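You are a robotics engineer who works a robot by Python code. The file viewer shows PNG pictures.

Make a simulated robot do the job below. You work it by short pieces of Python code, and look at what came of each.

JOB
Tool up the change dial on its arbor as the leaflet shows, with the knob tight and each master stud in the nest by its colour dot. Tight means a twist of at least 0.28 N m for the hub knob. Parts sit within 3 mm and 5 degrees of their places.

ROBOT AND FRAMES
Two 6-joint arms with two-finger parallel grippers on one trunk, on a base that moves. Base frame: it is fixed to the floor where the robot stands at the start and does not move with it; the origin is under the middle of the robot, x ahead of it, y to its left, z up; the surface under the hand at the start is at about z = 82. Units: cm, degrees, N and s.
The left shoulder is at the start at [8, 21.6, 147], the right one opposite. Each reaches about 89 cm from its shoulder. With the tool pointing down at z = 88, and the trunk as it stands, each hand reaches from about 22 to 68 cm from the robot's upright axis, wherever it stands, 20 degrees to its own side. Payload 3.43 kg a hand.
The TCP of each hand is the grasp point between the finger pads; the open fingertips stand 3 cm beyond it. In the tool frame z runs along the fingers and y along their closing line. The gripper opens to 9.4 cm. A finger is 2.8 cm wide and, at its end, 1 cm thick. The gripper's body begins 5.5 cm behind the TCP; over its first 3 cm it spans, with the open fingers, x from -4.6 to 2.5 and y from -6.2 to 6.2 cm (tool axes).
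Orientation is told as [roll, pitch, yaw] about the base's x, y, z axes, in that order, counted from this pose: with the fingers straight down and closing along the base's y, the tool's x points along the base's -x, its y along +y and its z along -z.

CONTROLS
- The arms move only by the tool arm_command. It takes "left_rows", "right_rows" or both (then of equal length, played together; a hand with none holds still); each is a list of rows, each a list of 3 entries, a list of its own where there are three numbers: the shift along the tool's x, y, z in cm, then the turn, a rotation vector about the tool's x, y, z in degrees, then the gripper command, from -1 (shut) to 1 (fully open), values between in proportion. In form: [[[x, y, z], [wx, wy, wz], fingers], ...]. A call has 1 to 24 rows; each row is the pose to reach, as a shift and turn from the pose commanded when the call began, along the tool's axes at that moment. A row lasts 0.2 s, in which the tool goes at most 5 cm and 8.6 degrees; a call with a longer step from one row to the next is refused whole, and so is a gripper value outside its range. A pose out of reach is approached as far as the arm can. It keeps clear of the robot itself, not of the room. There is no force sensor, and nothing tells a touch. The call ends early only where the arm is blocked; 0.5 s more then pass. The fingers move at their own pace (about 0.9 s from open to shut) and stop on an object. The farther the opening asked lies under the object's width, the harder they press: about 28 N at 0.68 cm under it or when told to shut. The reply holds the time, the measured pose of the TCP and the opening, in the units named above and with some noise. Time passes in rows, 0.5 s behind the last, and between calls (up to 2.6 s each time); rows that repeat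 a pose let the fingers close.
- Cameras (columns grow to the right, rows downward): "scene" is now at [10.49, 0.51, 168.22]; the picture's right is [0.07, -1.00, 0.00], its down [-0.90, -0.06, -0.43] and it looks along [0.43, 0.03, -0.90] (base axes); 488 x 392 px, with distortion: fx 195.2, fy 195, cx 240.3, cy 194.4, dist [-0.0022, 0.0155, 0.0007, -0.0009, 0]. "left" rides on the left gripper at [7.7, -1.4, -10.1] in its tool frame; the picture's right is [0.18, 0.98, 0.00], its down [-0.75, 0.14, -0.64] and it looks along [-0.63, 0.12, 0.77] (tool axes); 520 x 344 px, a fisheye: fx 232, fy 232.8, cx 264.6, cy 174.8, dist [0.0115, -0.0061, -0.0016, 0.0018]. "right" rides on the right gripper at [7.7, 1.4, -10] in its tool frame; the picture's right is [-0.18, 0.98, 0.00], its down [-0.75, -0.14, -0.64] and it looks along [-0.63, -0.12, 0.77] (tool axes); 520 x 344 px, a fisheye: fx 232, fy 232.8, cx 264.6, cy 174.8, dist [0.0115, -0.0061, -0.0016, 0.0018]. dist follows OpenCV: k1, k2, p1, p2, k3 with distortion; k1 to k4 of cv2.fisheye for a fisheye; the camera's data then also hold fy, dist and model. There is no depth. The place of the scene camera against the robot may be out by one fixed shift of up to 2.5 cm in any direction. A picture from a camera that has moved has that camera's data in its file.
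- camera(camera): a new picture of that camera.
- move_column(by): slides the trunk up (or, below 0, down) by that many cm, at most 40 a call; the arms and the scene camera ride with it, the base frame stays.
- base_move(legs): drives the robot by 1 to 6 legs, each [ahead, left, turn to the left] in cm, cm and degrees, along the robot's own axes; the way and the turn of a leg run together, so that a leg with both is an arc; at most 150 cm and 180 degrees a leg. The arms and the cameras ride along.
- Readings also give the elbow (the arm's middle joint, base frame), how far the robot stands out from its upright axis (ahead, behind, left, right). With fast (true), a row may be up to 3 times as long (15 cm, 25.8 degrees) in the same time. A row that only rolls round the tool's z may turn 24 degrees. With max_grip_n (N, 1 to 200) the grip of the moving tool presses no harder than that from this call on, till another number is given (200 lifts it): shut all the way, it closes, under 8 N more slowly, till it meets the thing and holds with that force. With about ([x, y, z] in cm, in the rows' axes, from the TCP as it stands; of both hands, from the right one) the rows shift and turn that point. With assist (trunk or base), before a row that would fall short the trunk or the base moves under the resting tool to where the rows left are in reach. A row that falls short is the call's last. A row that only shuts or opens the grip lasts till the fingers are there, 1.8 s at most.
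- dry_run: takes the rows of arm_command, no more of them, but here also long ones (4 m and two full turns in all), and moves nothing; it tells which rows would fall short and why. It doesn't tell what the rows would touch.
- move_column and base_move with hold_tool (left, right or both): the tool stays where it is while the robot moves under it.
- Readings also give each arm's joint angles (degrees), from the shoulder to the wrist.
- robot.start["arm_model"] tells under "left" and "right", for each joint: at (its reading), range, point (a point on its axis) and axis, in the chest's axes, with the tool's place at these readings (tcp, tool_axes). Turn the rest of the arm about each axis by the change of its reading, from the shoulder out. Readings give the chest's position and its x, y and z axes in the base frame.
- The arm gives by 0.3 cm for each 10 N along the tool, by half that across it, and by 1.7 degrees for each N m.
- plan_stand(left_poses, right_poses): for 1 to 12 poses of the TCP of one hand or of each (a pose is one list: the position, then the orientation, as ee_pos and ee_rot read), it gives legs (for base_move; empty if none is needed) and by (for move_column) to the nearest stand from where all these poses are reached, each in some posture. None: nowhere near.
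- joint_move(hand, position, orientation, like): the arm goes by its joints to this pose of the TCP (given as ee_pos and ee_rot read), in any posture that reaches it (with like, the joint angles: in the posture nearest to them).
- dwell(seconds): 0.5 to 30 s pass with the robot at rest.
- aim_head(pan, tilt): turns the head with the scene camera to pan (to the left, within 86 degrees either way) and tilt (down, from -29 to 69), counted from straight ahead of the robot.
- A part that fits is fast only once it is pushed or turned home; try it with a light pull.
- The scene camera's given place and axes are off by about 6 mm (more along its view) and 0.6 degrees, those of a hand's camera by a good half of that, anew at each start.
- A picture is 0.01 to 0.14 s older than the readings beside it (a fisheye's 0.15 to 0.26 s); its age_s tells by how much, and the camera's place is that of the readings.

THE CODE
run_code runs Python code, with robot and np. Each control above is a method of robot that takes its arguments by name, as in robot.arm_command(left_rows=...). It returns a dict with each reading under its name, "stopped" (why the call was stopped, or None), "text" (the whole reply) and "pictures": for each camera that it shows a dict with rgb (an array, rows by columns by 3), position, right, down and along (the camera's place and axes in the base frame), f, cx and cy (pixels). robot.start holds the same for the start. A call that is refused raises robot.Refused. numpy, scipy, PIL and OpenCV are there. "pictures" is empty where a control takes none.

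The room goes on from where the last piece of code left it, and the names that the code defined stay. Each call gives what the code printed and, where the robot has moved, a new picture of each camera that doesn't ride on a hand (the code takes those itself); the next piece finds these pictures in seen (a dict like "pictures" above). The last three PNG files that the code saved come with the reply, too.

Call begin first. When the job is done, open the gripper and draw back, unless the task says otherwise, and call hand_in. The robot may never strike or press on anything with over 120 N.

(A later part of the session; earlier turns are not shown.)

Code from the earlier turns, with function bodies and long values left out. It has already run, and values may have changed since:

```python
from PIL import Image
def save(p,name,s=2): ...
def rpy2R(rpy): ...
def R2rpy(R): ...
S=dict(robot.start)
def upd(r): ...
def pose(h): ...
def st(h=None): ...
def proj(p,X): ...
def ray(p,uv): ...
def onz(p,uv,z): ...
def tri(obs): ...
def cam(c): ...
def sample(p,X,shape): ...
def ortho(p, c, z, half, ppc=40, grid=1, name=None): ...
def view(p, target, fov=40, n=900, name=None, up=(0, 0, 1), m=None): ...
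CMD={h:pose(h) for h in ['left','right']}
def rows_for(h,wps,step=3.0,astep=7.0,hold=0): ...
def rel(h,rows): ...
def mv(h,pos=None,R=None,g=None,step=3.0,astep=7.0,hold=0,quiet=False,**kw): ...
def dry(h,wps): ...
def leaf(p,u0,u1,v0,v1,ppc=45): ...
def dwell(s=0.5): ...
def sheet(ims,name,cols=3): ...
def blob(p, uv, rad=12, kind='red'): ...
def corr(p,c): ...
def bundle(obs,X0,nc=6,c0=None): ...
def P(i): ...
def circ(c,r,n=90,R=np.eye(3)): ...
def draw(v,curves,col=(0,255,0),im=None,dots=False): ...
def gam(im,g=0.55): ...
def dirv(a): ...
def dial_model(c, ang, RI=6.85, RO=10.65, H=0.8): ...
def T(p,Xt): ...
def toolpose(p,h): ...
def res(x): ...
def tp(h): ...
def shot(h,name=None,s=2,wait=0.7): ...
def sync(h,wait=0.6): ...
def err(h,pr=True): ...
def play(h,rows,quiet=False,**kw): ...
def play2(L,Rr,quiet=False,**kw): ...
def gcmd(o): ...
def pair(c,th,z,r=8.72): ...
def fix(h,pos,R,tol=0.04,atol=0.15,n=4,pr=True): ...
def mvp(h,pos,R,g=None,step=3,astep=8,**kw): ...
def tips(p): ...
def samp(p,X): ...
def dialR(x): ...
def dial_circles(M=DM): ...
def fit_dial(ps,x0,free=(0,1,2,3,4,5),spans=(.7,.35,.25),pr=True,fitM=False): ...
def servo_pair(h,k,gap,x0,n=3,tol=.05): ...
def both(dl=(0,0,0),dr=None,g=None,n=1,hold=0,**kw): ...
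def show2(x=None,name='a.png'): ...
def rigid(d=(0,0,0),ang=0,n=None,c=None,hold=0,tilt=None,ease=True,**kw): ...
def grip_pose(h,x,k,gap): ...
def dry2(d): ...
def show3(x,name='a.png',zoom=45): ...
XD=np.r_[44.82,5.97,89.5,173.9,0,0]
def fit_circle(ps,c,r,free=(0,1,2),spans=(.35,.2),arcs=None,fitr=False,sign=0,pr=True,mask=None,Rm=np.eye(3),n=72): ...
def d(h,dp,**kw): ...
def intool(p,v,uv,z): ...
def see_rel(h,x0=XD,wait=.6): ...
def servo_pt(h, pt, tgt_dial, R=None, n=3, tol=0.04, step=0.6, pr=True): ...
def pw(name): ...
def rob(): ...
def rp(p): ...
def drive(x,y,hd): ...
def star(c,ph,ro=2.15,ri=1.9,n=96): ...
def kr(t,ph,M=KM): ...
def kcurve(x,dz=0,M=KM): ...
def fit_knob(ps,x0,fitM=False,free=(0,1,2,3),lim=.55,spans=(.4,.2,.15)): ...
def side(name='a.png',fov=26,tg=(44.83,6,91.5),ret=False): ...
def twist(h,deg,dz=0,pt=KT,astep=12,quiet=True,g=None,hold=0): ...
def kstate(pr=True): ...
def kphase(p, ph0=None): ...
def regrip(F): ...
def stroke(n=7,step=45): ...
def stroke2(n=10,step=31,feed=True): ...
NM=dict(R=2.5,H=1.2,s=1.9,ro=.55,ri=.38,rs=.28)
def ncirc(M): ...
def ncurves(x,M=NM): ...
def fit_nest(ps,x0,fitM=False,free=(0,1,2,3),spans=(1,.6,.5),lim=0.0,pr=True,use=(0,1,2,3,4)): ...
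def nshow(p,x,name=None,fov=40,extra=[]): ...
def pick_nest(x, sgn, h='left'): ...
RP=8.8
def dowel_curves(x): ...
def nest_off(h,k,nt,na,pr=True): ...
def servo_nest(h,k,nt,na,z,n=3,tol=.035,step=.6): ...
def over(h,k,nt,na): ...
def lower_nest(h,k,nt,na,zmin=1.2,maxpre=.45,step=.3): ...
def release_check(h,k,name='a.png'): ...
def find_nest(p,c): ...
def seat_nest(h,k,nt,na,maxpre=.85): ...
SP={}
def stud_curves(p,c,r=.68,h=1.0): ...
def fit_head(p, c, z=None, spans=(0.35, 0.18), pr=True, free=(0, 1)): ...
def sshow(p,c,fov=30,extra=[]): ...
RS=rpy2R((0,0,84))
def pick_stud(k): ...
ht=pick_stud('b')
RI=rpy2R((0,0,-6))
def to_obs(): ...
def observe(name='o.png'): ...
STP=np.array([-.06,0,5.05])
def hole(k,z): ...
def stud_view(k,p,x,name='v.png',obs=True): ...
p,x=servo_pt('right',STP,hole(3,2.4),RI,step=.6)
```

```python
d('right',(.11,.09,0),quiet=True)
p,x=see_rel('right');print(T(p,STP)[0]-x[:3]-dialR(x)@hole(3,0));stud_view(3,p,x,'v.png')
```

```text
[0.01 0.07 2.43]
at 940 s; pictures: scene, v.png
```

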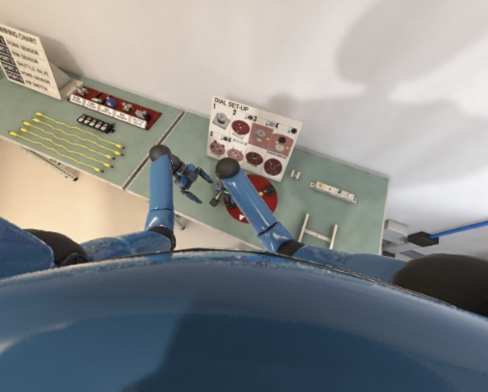

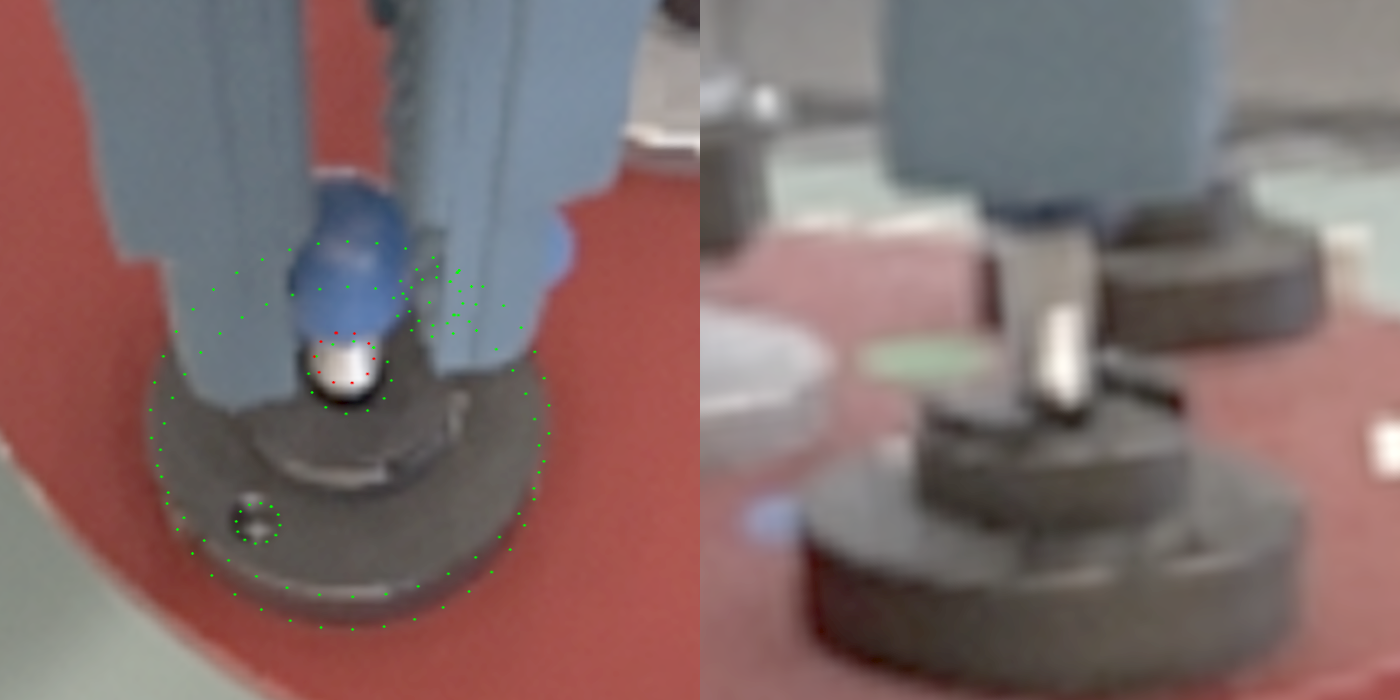

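```python
def lower_stud(k,maxpre=.35,n=10,step=.3,pre0=0):
    p,x=see_rel('right');zc=(T(p,STP)[0]-x[:3])[2]-pre0
    for i in range(n):
        d('right',(0,0,-step),quiet=True);zc-=step
        p,x=see_rel('right');e=T(p,STP)[0]-x[:3]-dialR(x)@hole(k,0);print(e,'preload %.2f'%(e[2]-zc))
        if e[2]-zc>maxpre: break
    return p,x,e[2]-zc
d('right',(.05,0,0),quiet=True)
p,x,pre=lower_stud(3,.25,step=.25);stud_view(3,p,x,'v.png')
```

```text
[0.11 0.12 2.22] preload 0.11
[-0.02  0.08  1.95] preload 0.09
[0.02 0.08 1.68] preload 0.07
[0.   0.08 1.44] preload 0.07
[0.01 0.03 1.22] preload 0.11
[0.02 0.03 0.97] preload 0.11
[0.06 0.05 0.72] preload 0.11
[0.05 0.07 0.53] preload 0.17
[0.06 0.07 0.53] preload 0.42
at 951 s; pictures: scene, v.png
```

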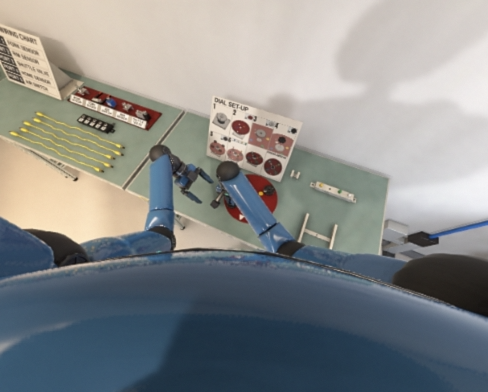

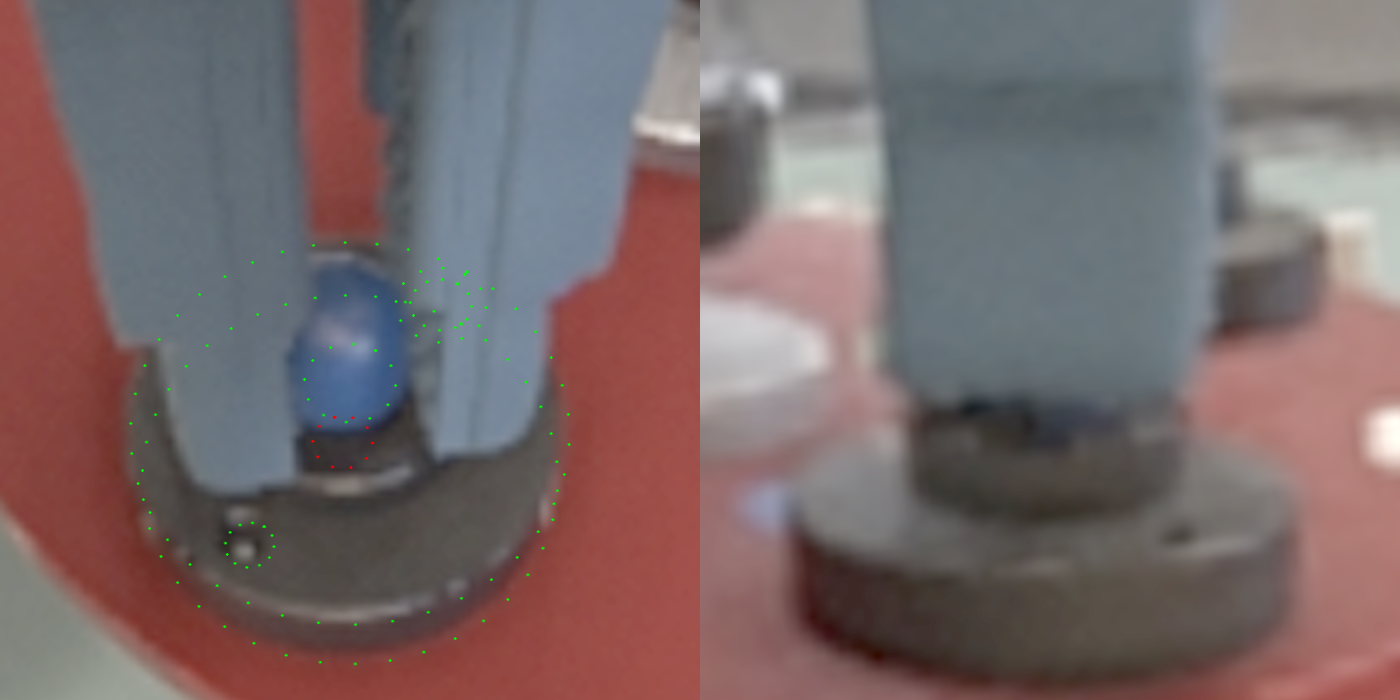

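```python
d('right',(0,0,.25),quiet=True)
mv('right',g=gcmd(2.8),hold=3,quiet=True);d('right',(0,0,3),step=.7,quiet=True)
p,x=see_rel('right');stud_view(3,p,x,'v.png')
```

```text
at 955 s; pictures: scene, v.png
```

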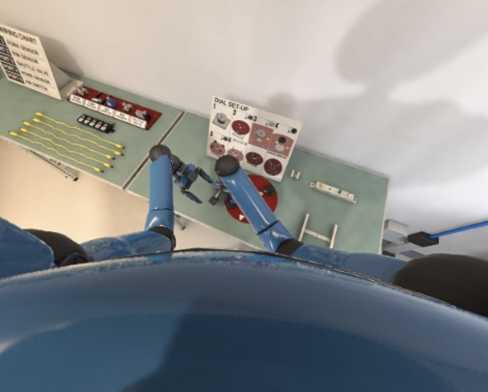

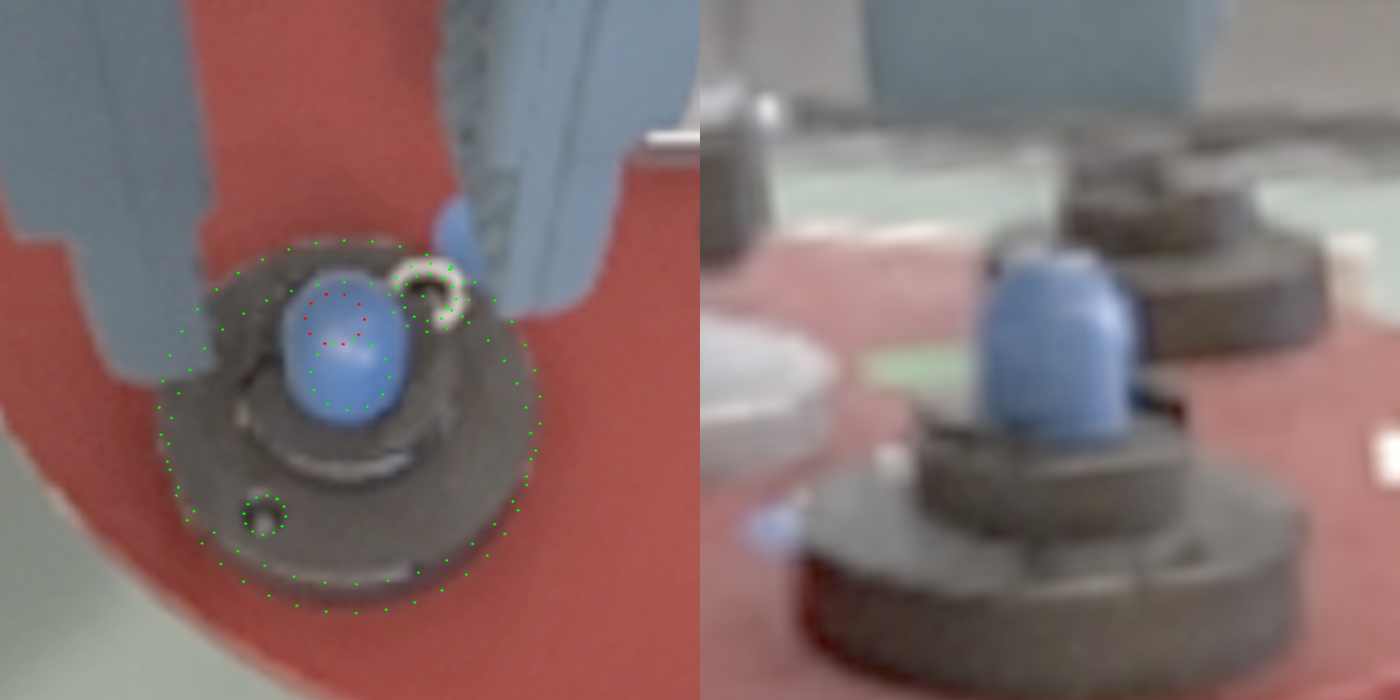

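```python
def fetch(k):
    mv('right',np.r_[CMD['right'][0][:2],100],quiet=True);mv('right',(50,-14,100),(0,0,40),astep=8,quiet=True);mv('right',SP[k]+[-1,0,9],RS,astep=8,quiet=True)
    ht=pick_stud(k);Image.fromarray(np.array(Image.open('a.png'))[:,::1]).resize((1500,500)).save('p.png');return ht
def hover_stud(k,z=2.65):
    c=XD[:3]+dialR(XD)@hole(k,0)
    mv('right',np.r_[CMD['right'][0][:2]-[3,0],97],quiet=True);mv('right',(50,-14,100.5),(0,0,30),astep=8,quiet=True);mv('right',np.r_[c[:2],100.5],RI,astep=8)
    p,x=servo_pt('right',STP,hole(k,4.4),RI,n=1,step=1.2)
    p,x=servo_pt('right',STP,hole(k,z),RI,n=2,step=.6);stud_view(k,p,x)
ht=fetch('w');assert abs(S['right_opening']-1.27)<.15
mv('left',(52,25,96),(0,-40,-96))
STP=np.array([-.02,0,5.05+ht[2]-2.59])
hover_stud(2)
```

```text
head [ 62.42 -37.82  85.17] in tool [ 0.12 -0.14  5.6 ] n 50 med 0.050
head [ 62.54 -37.87  85.17] in tool [0.02 0.17 4.4 ] n 50 med 0.041
head [ 62.45 -37.81  85.17] in tool [-0.07 -0.02  3.3 ] n 50 med 0.039
head [ 62.33 -37.75  85.17] in tool [0.09 0.   2.31] n 50 med 0.030
open 1.27
right tcp [ 62.42 -37.76  91.52] [-0.04  0.17 84.  ] err [-0.03  0.05 -0.01] rerr [-0.18 -0.02 -0.  ] open 1.27
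open 1.27 ht [0.09 0.   2.31]
left tcp [51.82 25.   96.05] [ -0.24 -40.17 -95.89] err [-0.18  0.    0.05] rerr [-0.15  0.2  -0.04] open 9.36
right tcp [ 51.68  11.51 100.42] [ 0.04 -0.23 -6.12] err [ 0.02  0.01 -0.08] rerr [ 0.01 -0.23 -0.12] open 1.27
right off [0.02 0.12 1.75] rpy [ 0.01 -0.22 -6.04]
right off [-0.14 -0.03 -0.05] rpy [-0.21  0.29 -6.12]
right off [-0.14 -0.03  1.71] rpy [-0.21  0.29 -6.12]
right off [0.06 0.04 0.03] rpy [-0.07 -0.06 -5.99]
right off [-0.08  0.01 -0.01] rpy [-0.02 -0.19 -6.03]
at 987 s; pictures: scene, p.png, v.png
```

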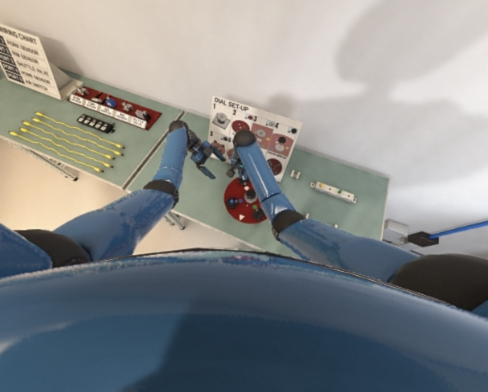

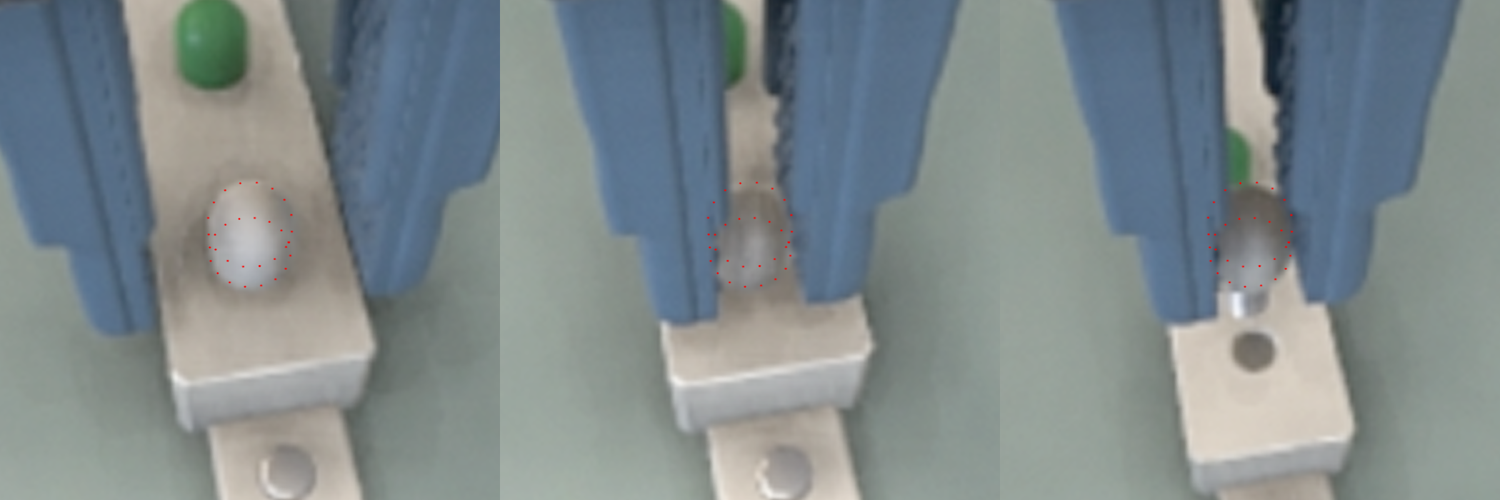

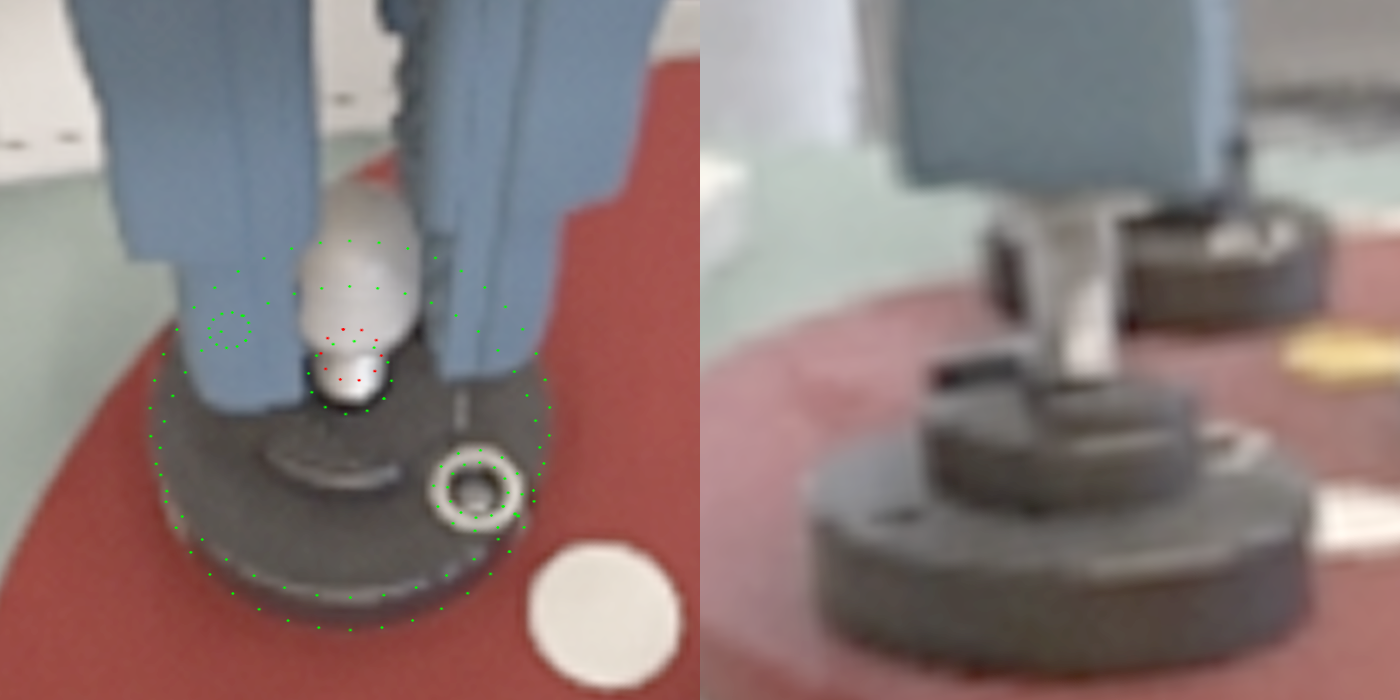

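```python
d('right',(.18,0,0.05),quiet=True)
p,x=see_rel('right');print(T(p,STP)[0]-x[:3]-dialR(x)@hole(2,0));stud_view(2,p,x,'v.png')
```

```text
[0.03 0.05 2.68]
at 988 s; pictures: scene, v.png
```

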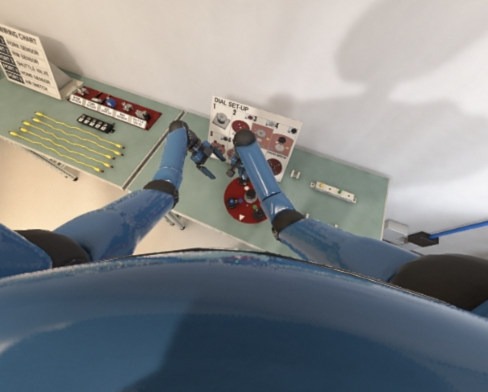

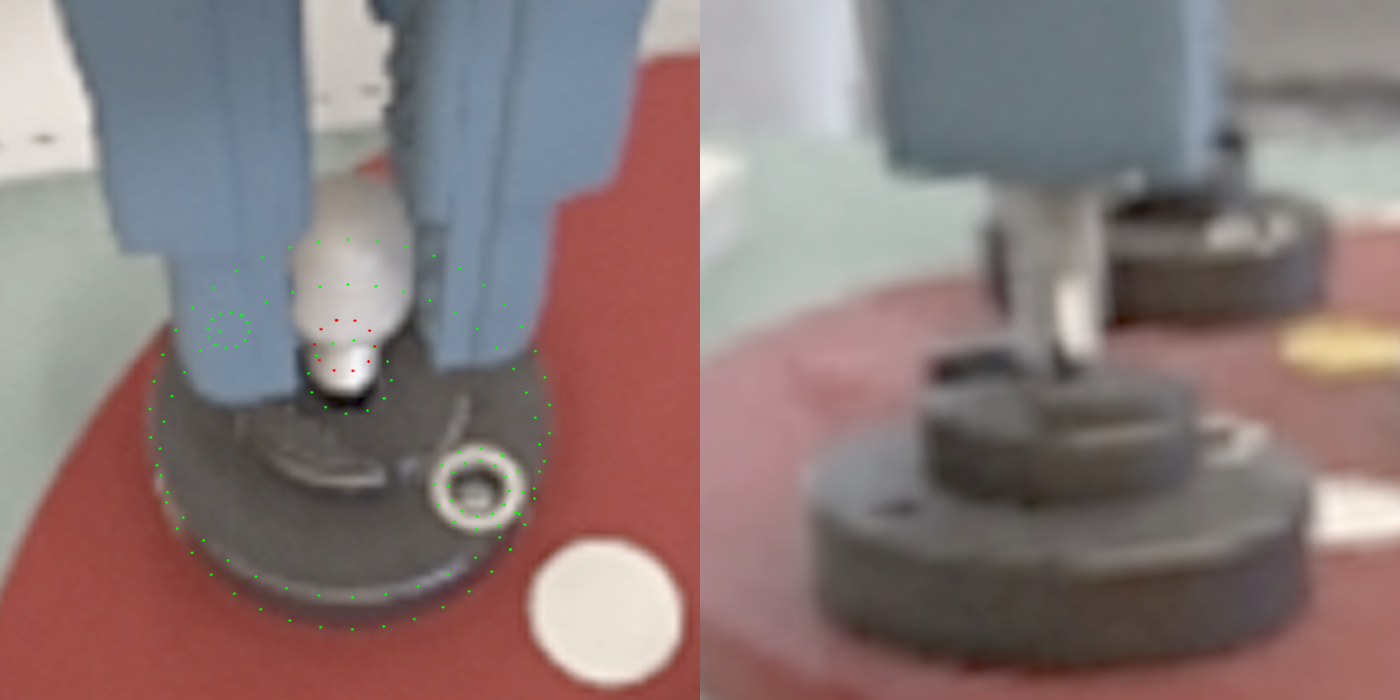

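```python
def insert(k,dxy=(0,0)):
    if any(dxy): d('right',(dxy[0],dxy[1],0),quiet=True)
    p,x=see_rel('right');z0=(T(p,STP)[0]-x[:3])[2]
    p,x,pre=lower_stud(k,.3,n=12,step=.25);z1=(T(p,STP)[0]-x[:3])[2];print('travel',z0-z1);stud_view(k,p,x,'u.png')
    if z0-z1>1.55:
        d('right',(0,0,.25),quiet=True);mv('right',g=gcmd(2.8),hold=3,quiet=True);d('right',(0,0,3),step=.7,quiet=True)
        p,x=see_rel('right');stud_view(k,p,x,'v.png')
insert(2,(0,-.03))
```

```text
[ 0.09 -0.03  2.43] preload 0.00
[ 0.08 -0.01  2.24] preload 0.06
[ 0.06 -0.01  1.88] preload -0.05
[0.07 0.01 1.75] preload 0.07
[ 0.07 -0.02  1.44] preload 0.01
[0.07 0.01 1.2 ] preload 0.02
[0.08 0.01 0.88] preload -0.05
[0.07 0.02 0.69] preload 0.01
[0.07 0.02 0.67] preload 0.24
[0.08 0.02 0.67] preload 0.49
travel 2.010185118611105
at 1004 s; pictures: scene, u.png, v.png
```

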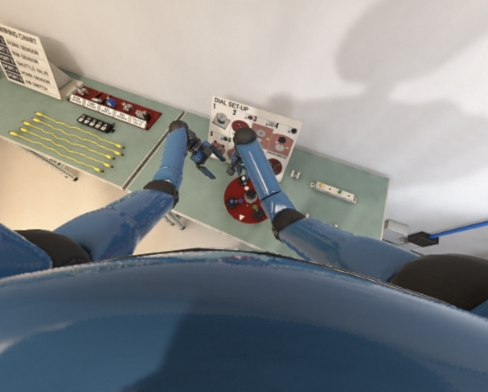

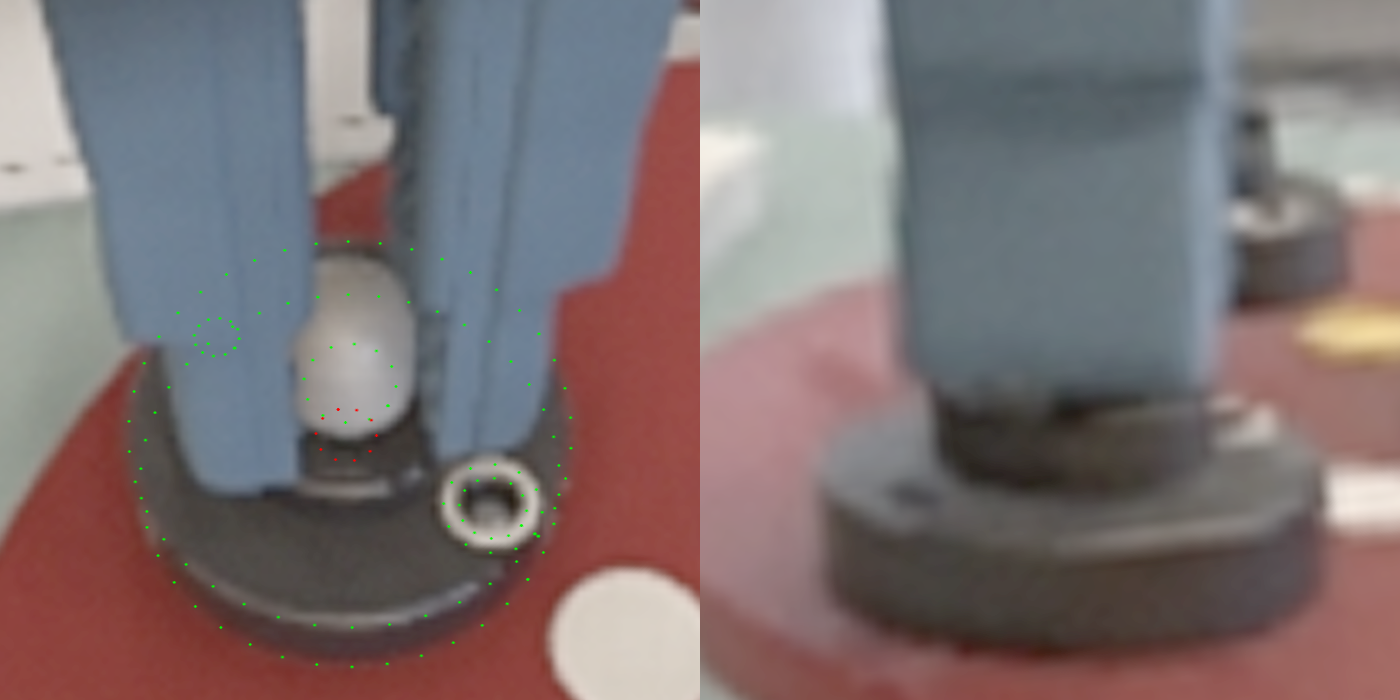

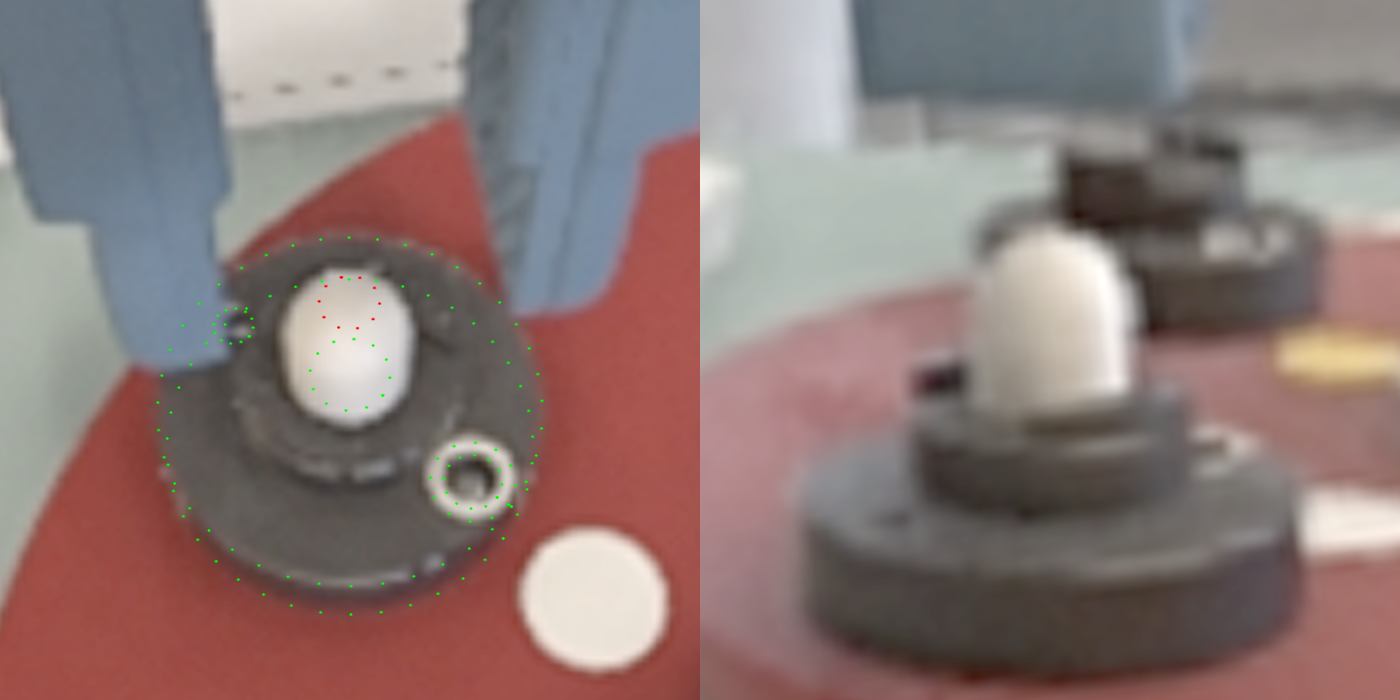

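```python
ht=fetch('y');assert abs(S['right_opening']-1.27)<.15
mv('left',(52,24,99),(0,-35,-96),quiet=True);mv('left',(51.5,13,98.5),(0,-35,-96))
STP=np.array([.03,0,5.05+ht[2]-2.45])
hover_stud(1)
```

```text
head [ 63.84 -24.3   85.17] in tool [0.03 0.04 5.66] n 50 med 0.011
head [ 63.86 -24.37  85.17] in tool [-0.04  0.03  4.45] n 50 med 0.014
head [ 63.8  -24.38  85.17] in tool [ 0.04 -0.09  3.3 ] n 50 med 0.010
head [ 63.8  -24.4   85.17] in tool [0.15 0.13 2.23] n 50 med 0.017
open 1.28
right tcp [ 63.81 -24.38  91.42] [-0.18  0.06 84.15] err [ 0.13 -0.01 -0.11] rerr [-0.08 -0.17  0.15] open 1.28
open 1.28 ht [0.15 0.   2.23]
left tcp [51.55 13.24 98.69] [  0.18 -35.   -95.84] err [0.05 0.24 0.19] rerr [-0.02 -0.15  0.26] open 9.36
right tcp [ 50.48  -0.75 100.35] [ 0.06 -0.21 -5.74] err [ 0.13  0.13 -0.15] rerr [ 0.04 -0.22  0.26] open 1.28
right off [-0.05 -0.04  1.66] rpy [-0.03 -0.19 -5.76]
right off [ 0.03 -0.01 -0.02] rpy [-0.08 -0.15 -6.32]
right off [ 0.04 -0.    1.74] rpy [-0.08 -0.15 -6.33]
right off [ 0.01 -0.01  0.01] rpy [-0.04 -0.06 -5.85]
at 1034 s; pictures: scene, p.png, v.png
```

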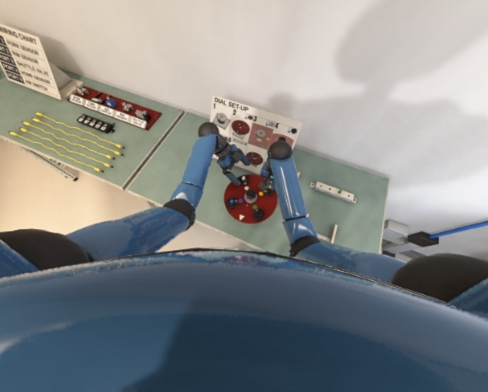

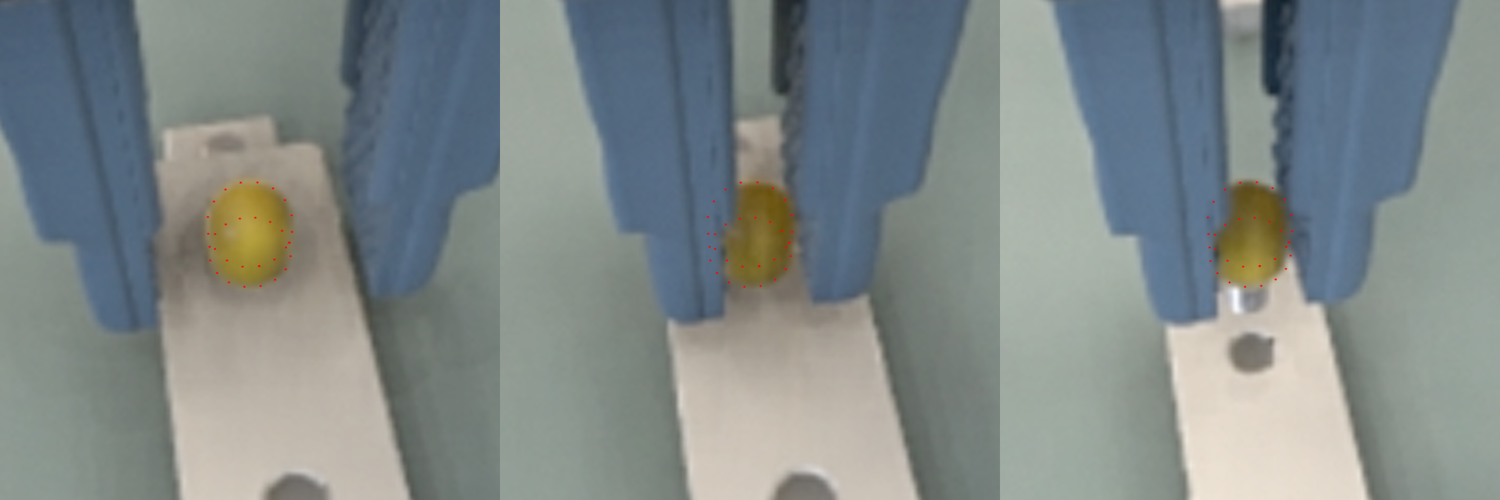

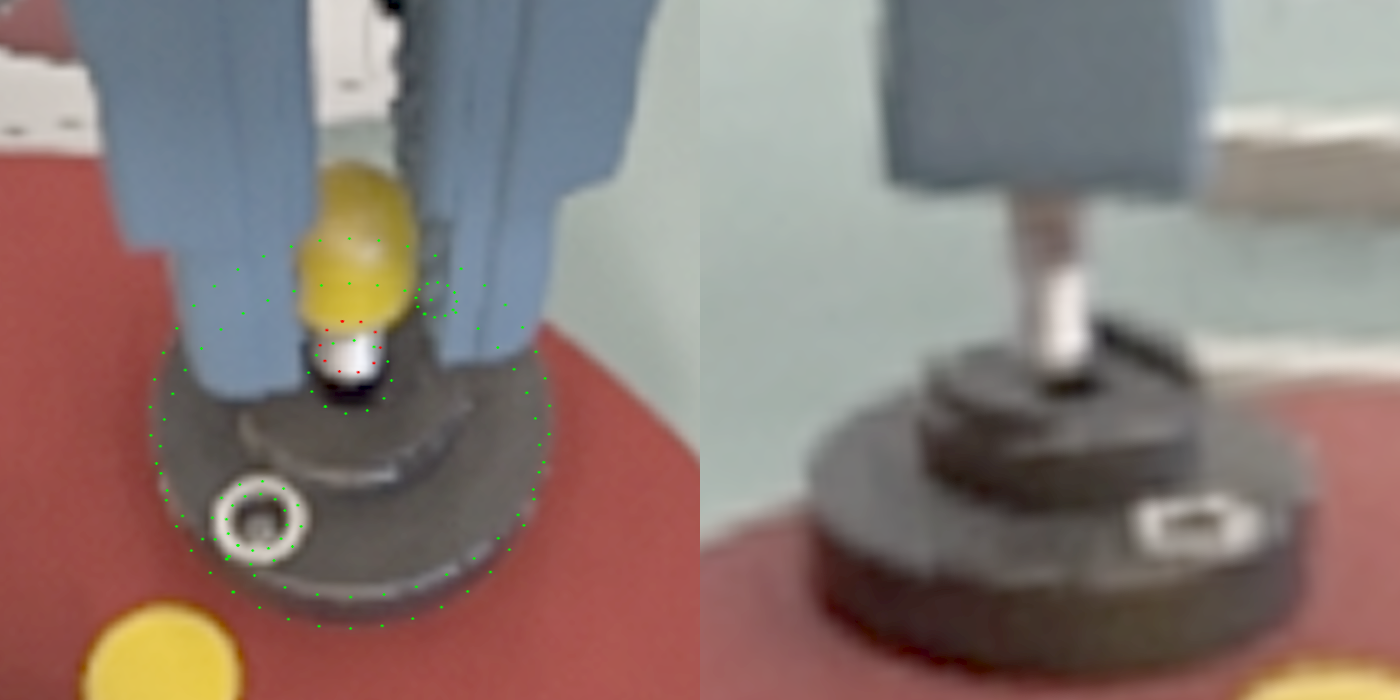

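```python
insert(1,(-.06,0))
```

```text
[-0.03 -0.02  2.38] preload 0.00
[-0.08 -0.04  2.19] preload 0.07
[-0.09 -0.03  1.93] preload 0.06
[-0.09 -0.02  1.69] preload 0.07
[-0.08 -0.01  1.4 ] preload 0.03
[-0.08 -0.    1.18] preload 0.05
[-0.08 -0.    0.96] preload 0.08
[-0.08 -0.    0.72] preload 0.09
[-0.07  0.    0.61] preload 0.24
[-0.07  0.    0.62] preload 0.50
travel 1.9983181434548527
at 1050 s; pictures: scene, u.png, v.png
```

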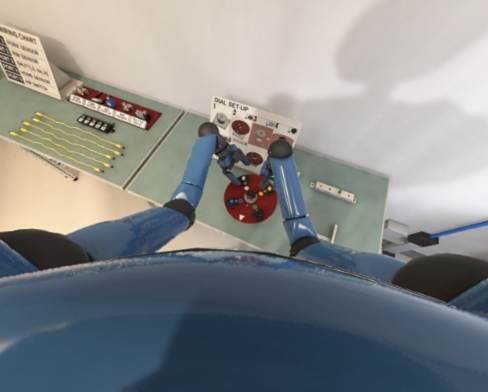

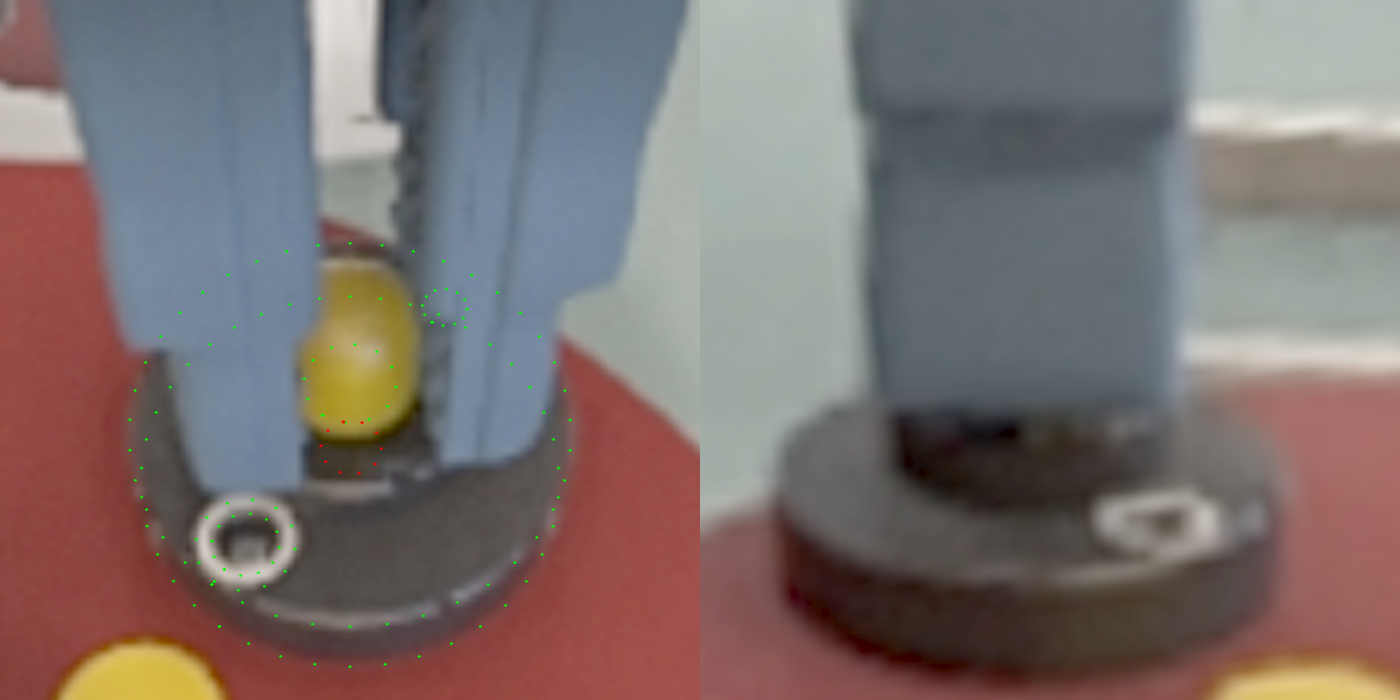

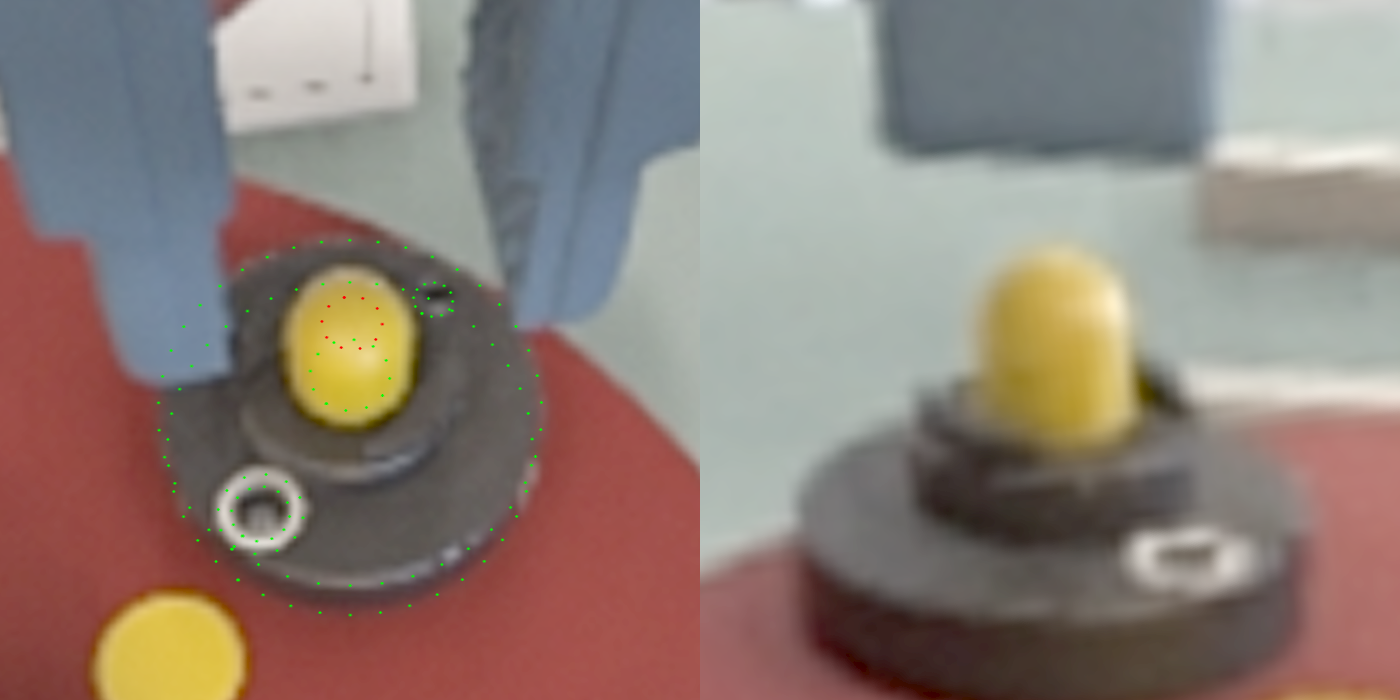

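```python
ht=fetch('g');assert abs(S['right_opening']-1.27)<.15
mv('left',(39.3,14.5,98.5),(0,-35,-96))
STP=np.array([.03,0,5.05+ht[2]-2.45])
def hover_stud(k,z=2.65):
    c=XD[:3]+dialR(XD)@hole(k,0)
    mv('right',np.r_[CMD['right'][0][:2]-[3,0],97],quiet=True);mv('right',(48,-12,99.5),(0,0,30),astep=8,quiet=True);mv('right',np.r_[c[:2],99.3],RI,astep=8)
    p,x=servo_pt('right',STP,hole(k,4.0),RI,n=1,step=1.2)
    p,x=servo_pt('right',STP,hole(k,z),RI,n=2,step=.6);stud_view(k,p,x)
hover_stud(0)
```

```text
head [ 62.83 -33.26  85.17] in tool [ 0.26 -0.01  5.75] n 50 med 0.014
head [ 62.91 -33.47  85.17] in tool [ 0.03 -0.05  4.21] n 50 med 0.009
head [ 63.09 -33.46  85.17] in tool [-0.09  0.05  3.35] n 50 med 0.011
head [ 63.   -33.45  85.17] in tool [-0.01 -0.05  2.31] n 50 med 0.008
open 1.29
right tcp [ 62.94 -33.39  91.53] [-0.21  0.06 84.29] err [-0.15  0.07 -0.  ] rerr [-0.08 -0.2   0.29] open 1.29
open 1.29 ht [-0.01  0.    2.31]
left tcp [39.34 14.89 98.58] [  0.18 -35.08 -95.96] err [0.04 0.39 0.08] rerr [-0.1  -0.13  0.14] open 9.36
right tcp [37.69  0.26 98.96] [ 0.09 -0.25 -5.84] err [-0.28 -0.18 -0.34] rerr [ 0.07 -0.26  0.16] open 1.29
right off [-0.4  -0.16  0.62] rpy [ 0.09 -0.27 -5.79]
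right off [-0.08 -0.02  0.11] rpy [-0.08  0.31 -5.86]
right off [-0.08 -0.02  1.46] rpy [-0.08  0.31 -5.86]
right off [-0.08 -0.02 -0.03] rpy [ 0.11 -0.23 -5.84]
right off [ 0.04  0.02 -0.04] rpy [ 0.05 -0.23 -6.4 ]
at 1081 s; pictures: scene, p.png, v.png
```

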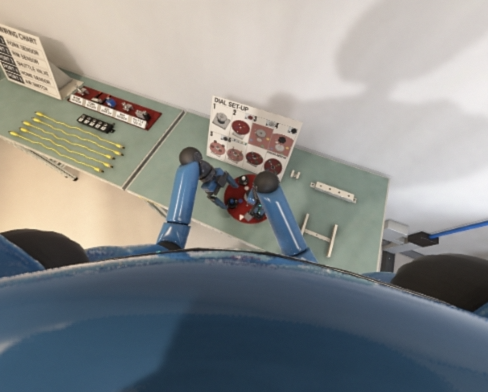

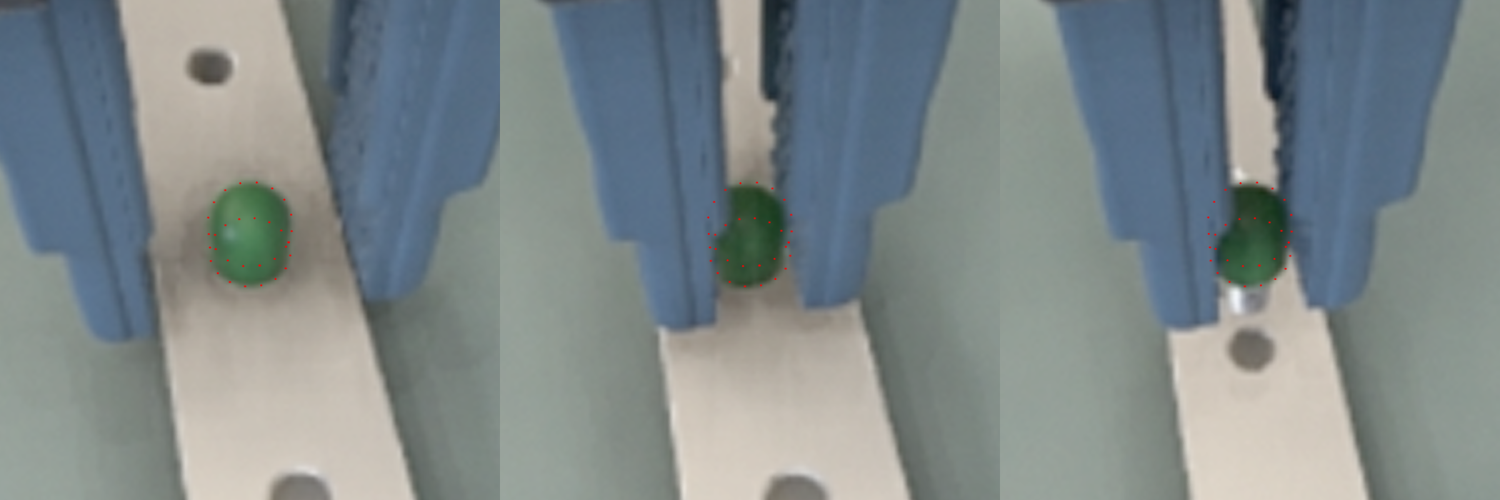

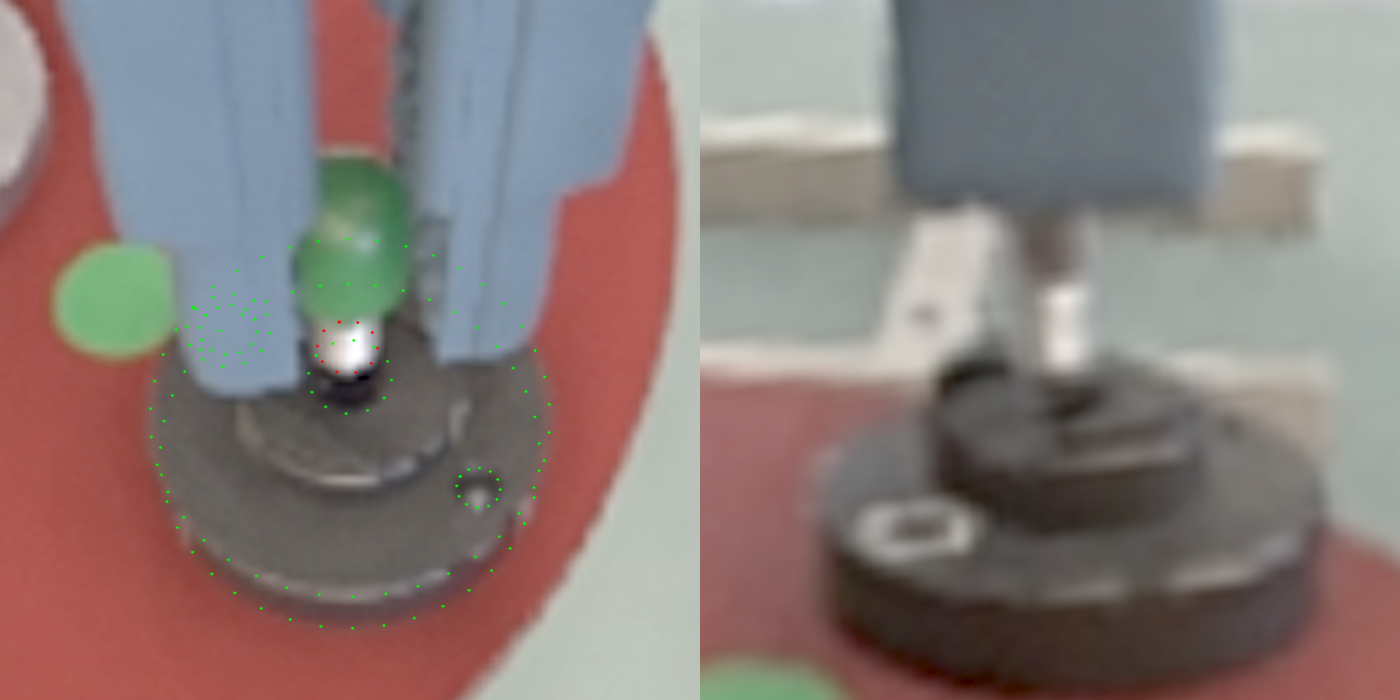

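```python
d('right',(-.17,0,-.1),quiet=True)
p,x=see_rel('right');print(T(p,STP)[0]-x[:3]-dialR(x)@hole(0,0));stud_view(0,p,x,'v.png')
```

```text
[-0.16  0.05  2.55]
at 1082 s; pictures: scene, v.png
```

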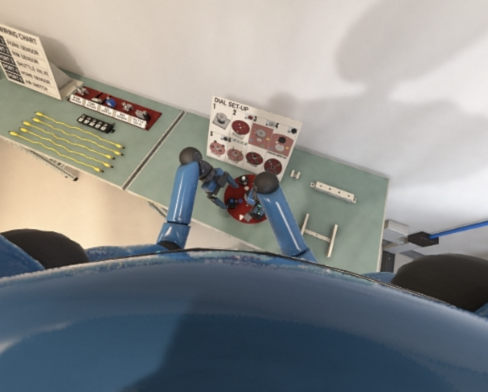

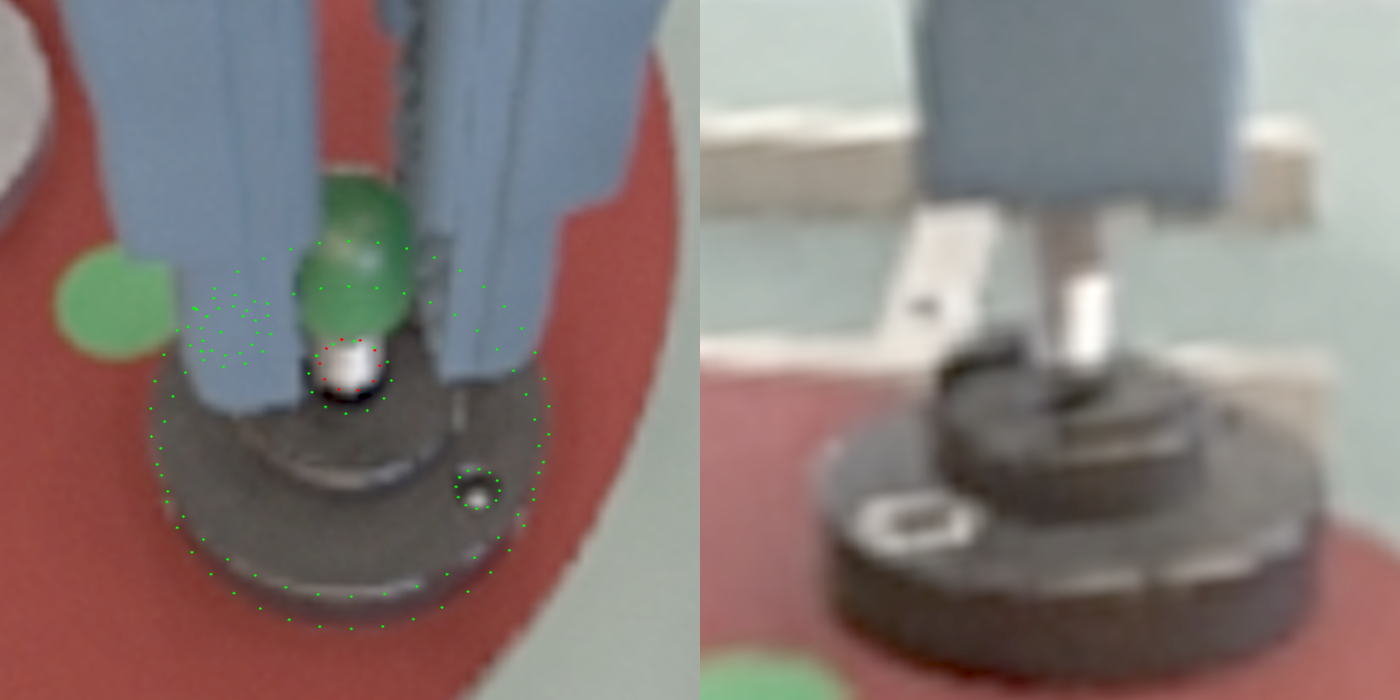

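```python
insert(0)
```

```text
[-0.16  0.05  2.33] preload 0.02
[-0.18 -0.03  2.11] preload 0.05
[-0.16 -0.01  1.87] preload 0.06
[-0.17 -0.01  1.52] preload -0.04
[-0.17  0.    1.39] preload 0.08
[-0.2  -0.02  1.1 ] preload 0.04
[-0.25 -0.02  0.82] preload 0.01
[-0.24 -0.02  0.6 ] preload 0.04
[-0.22 -0.01  0.53] preload 0.22
[-0.22 -0.01  0.52] preload 0.46
travel 2.0422134509682195
at 1098 s; pictures: scene, u.png, v.png
```

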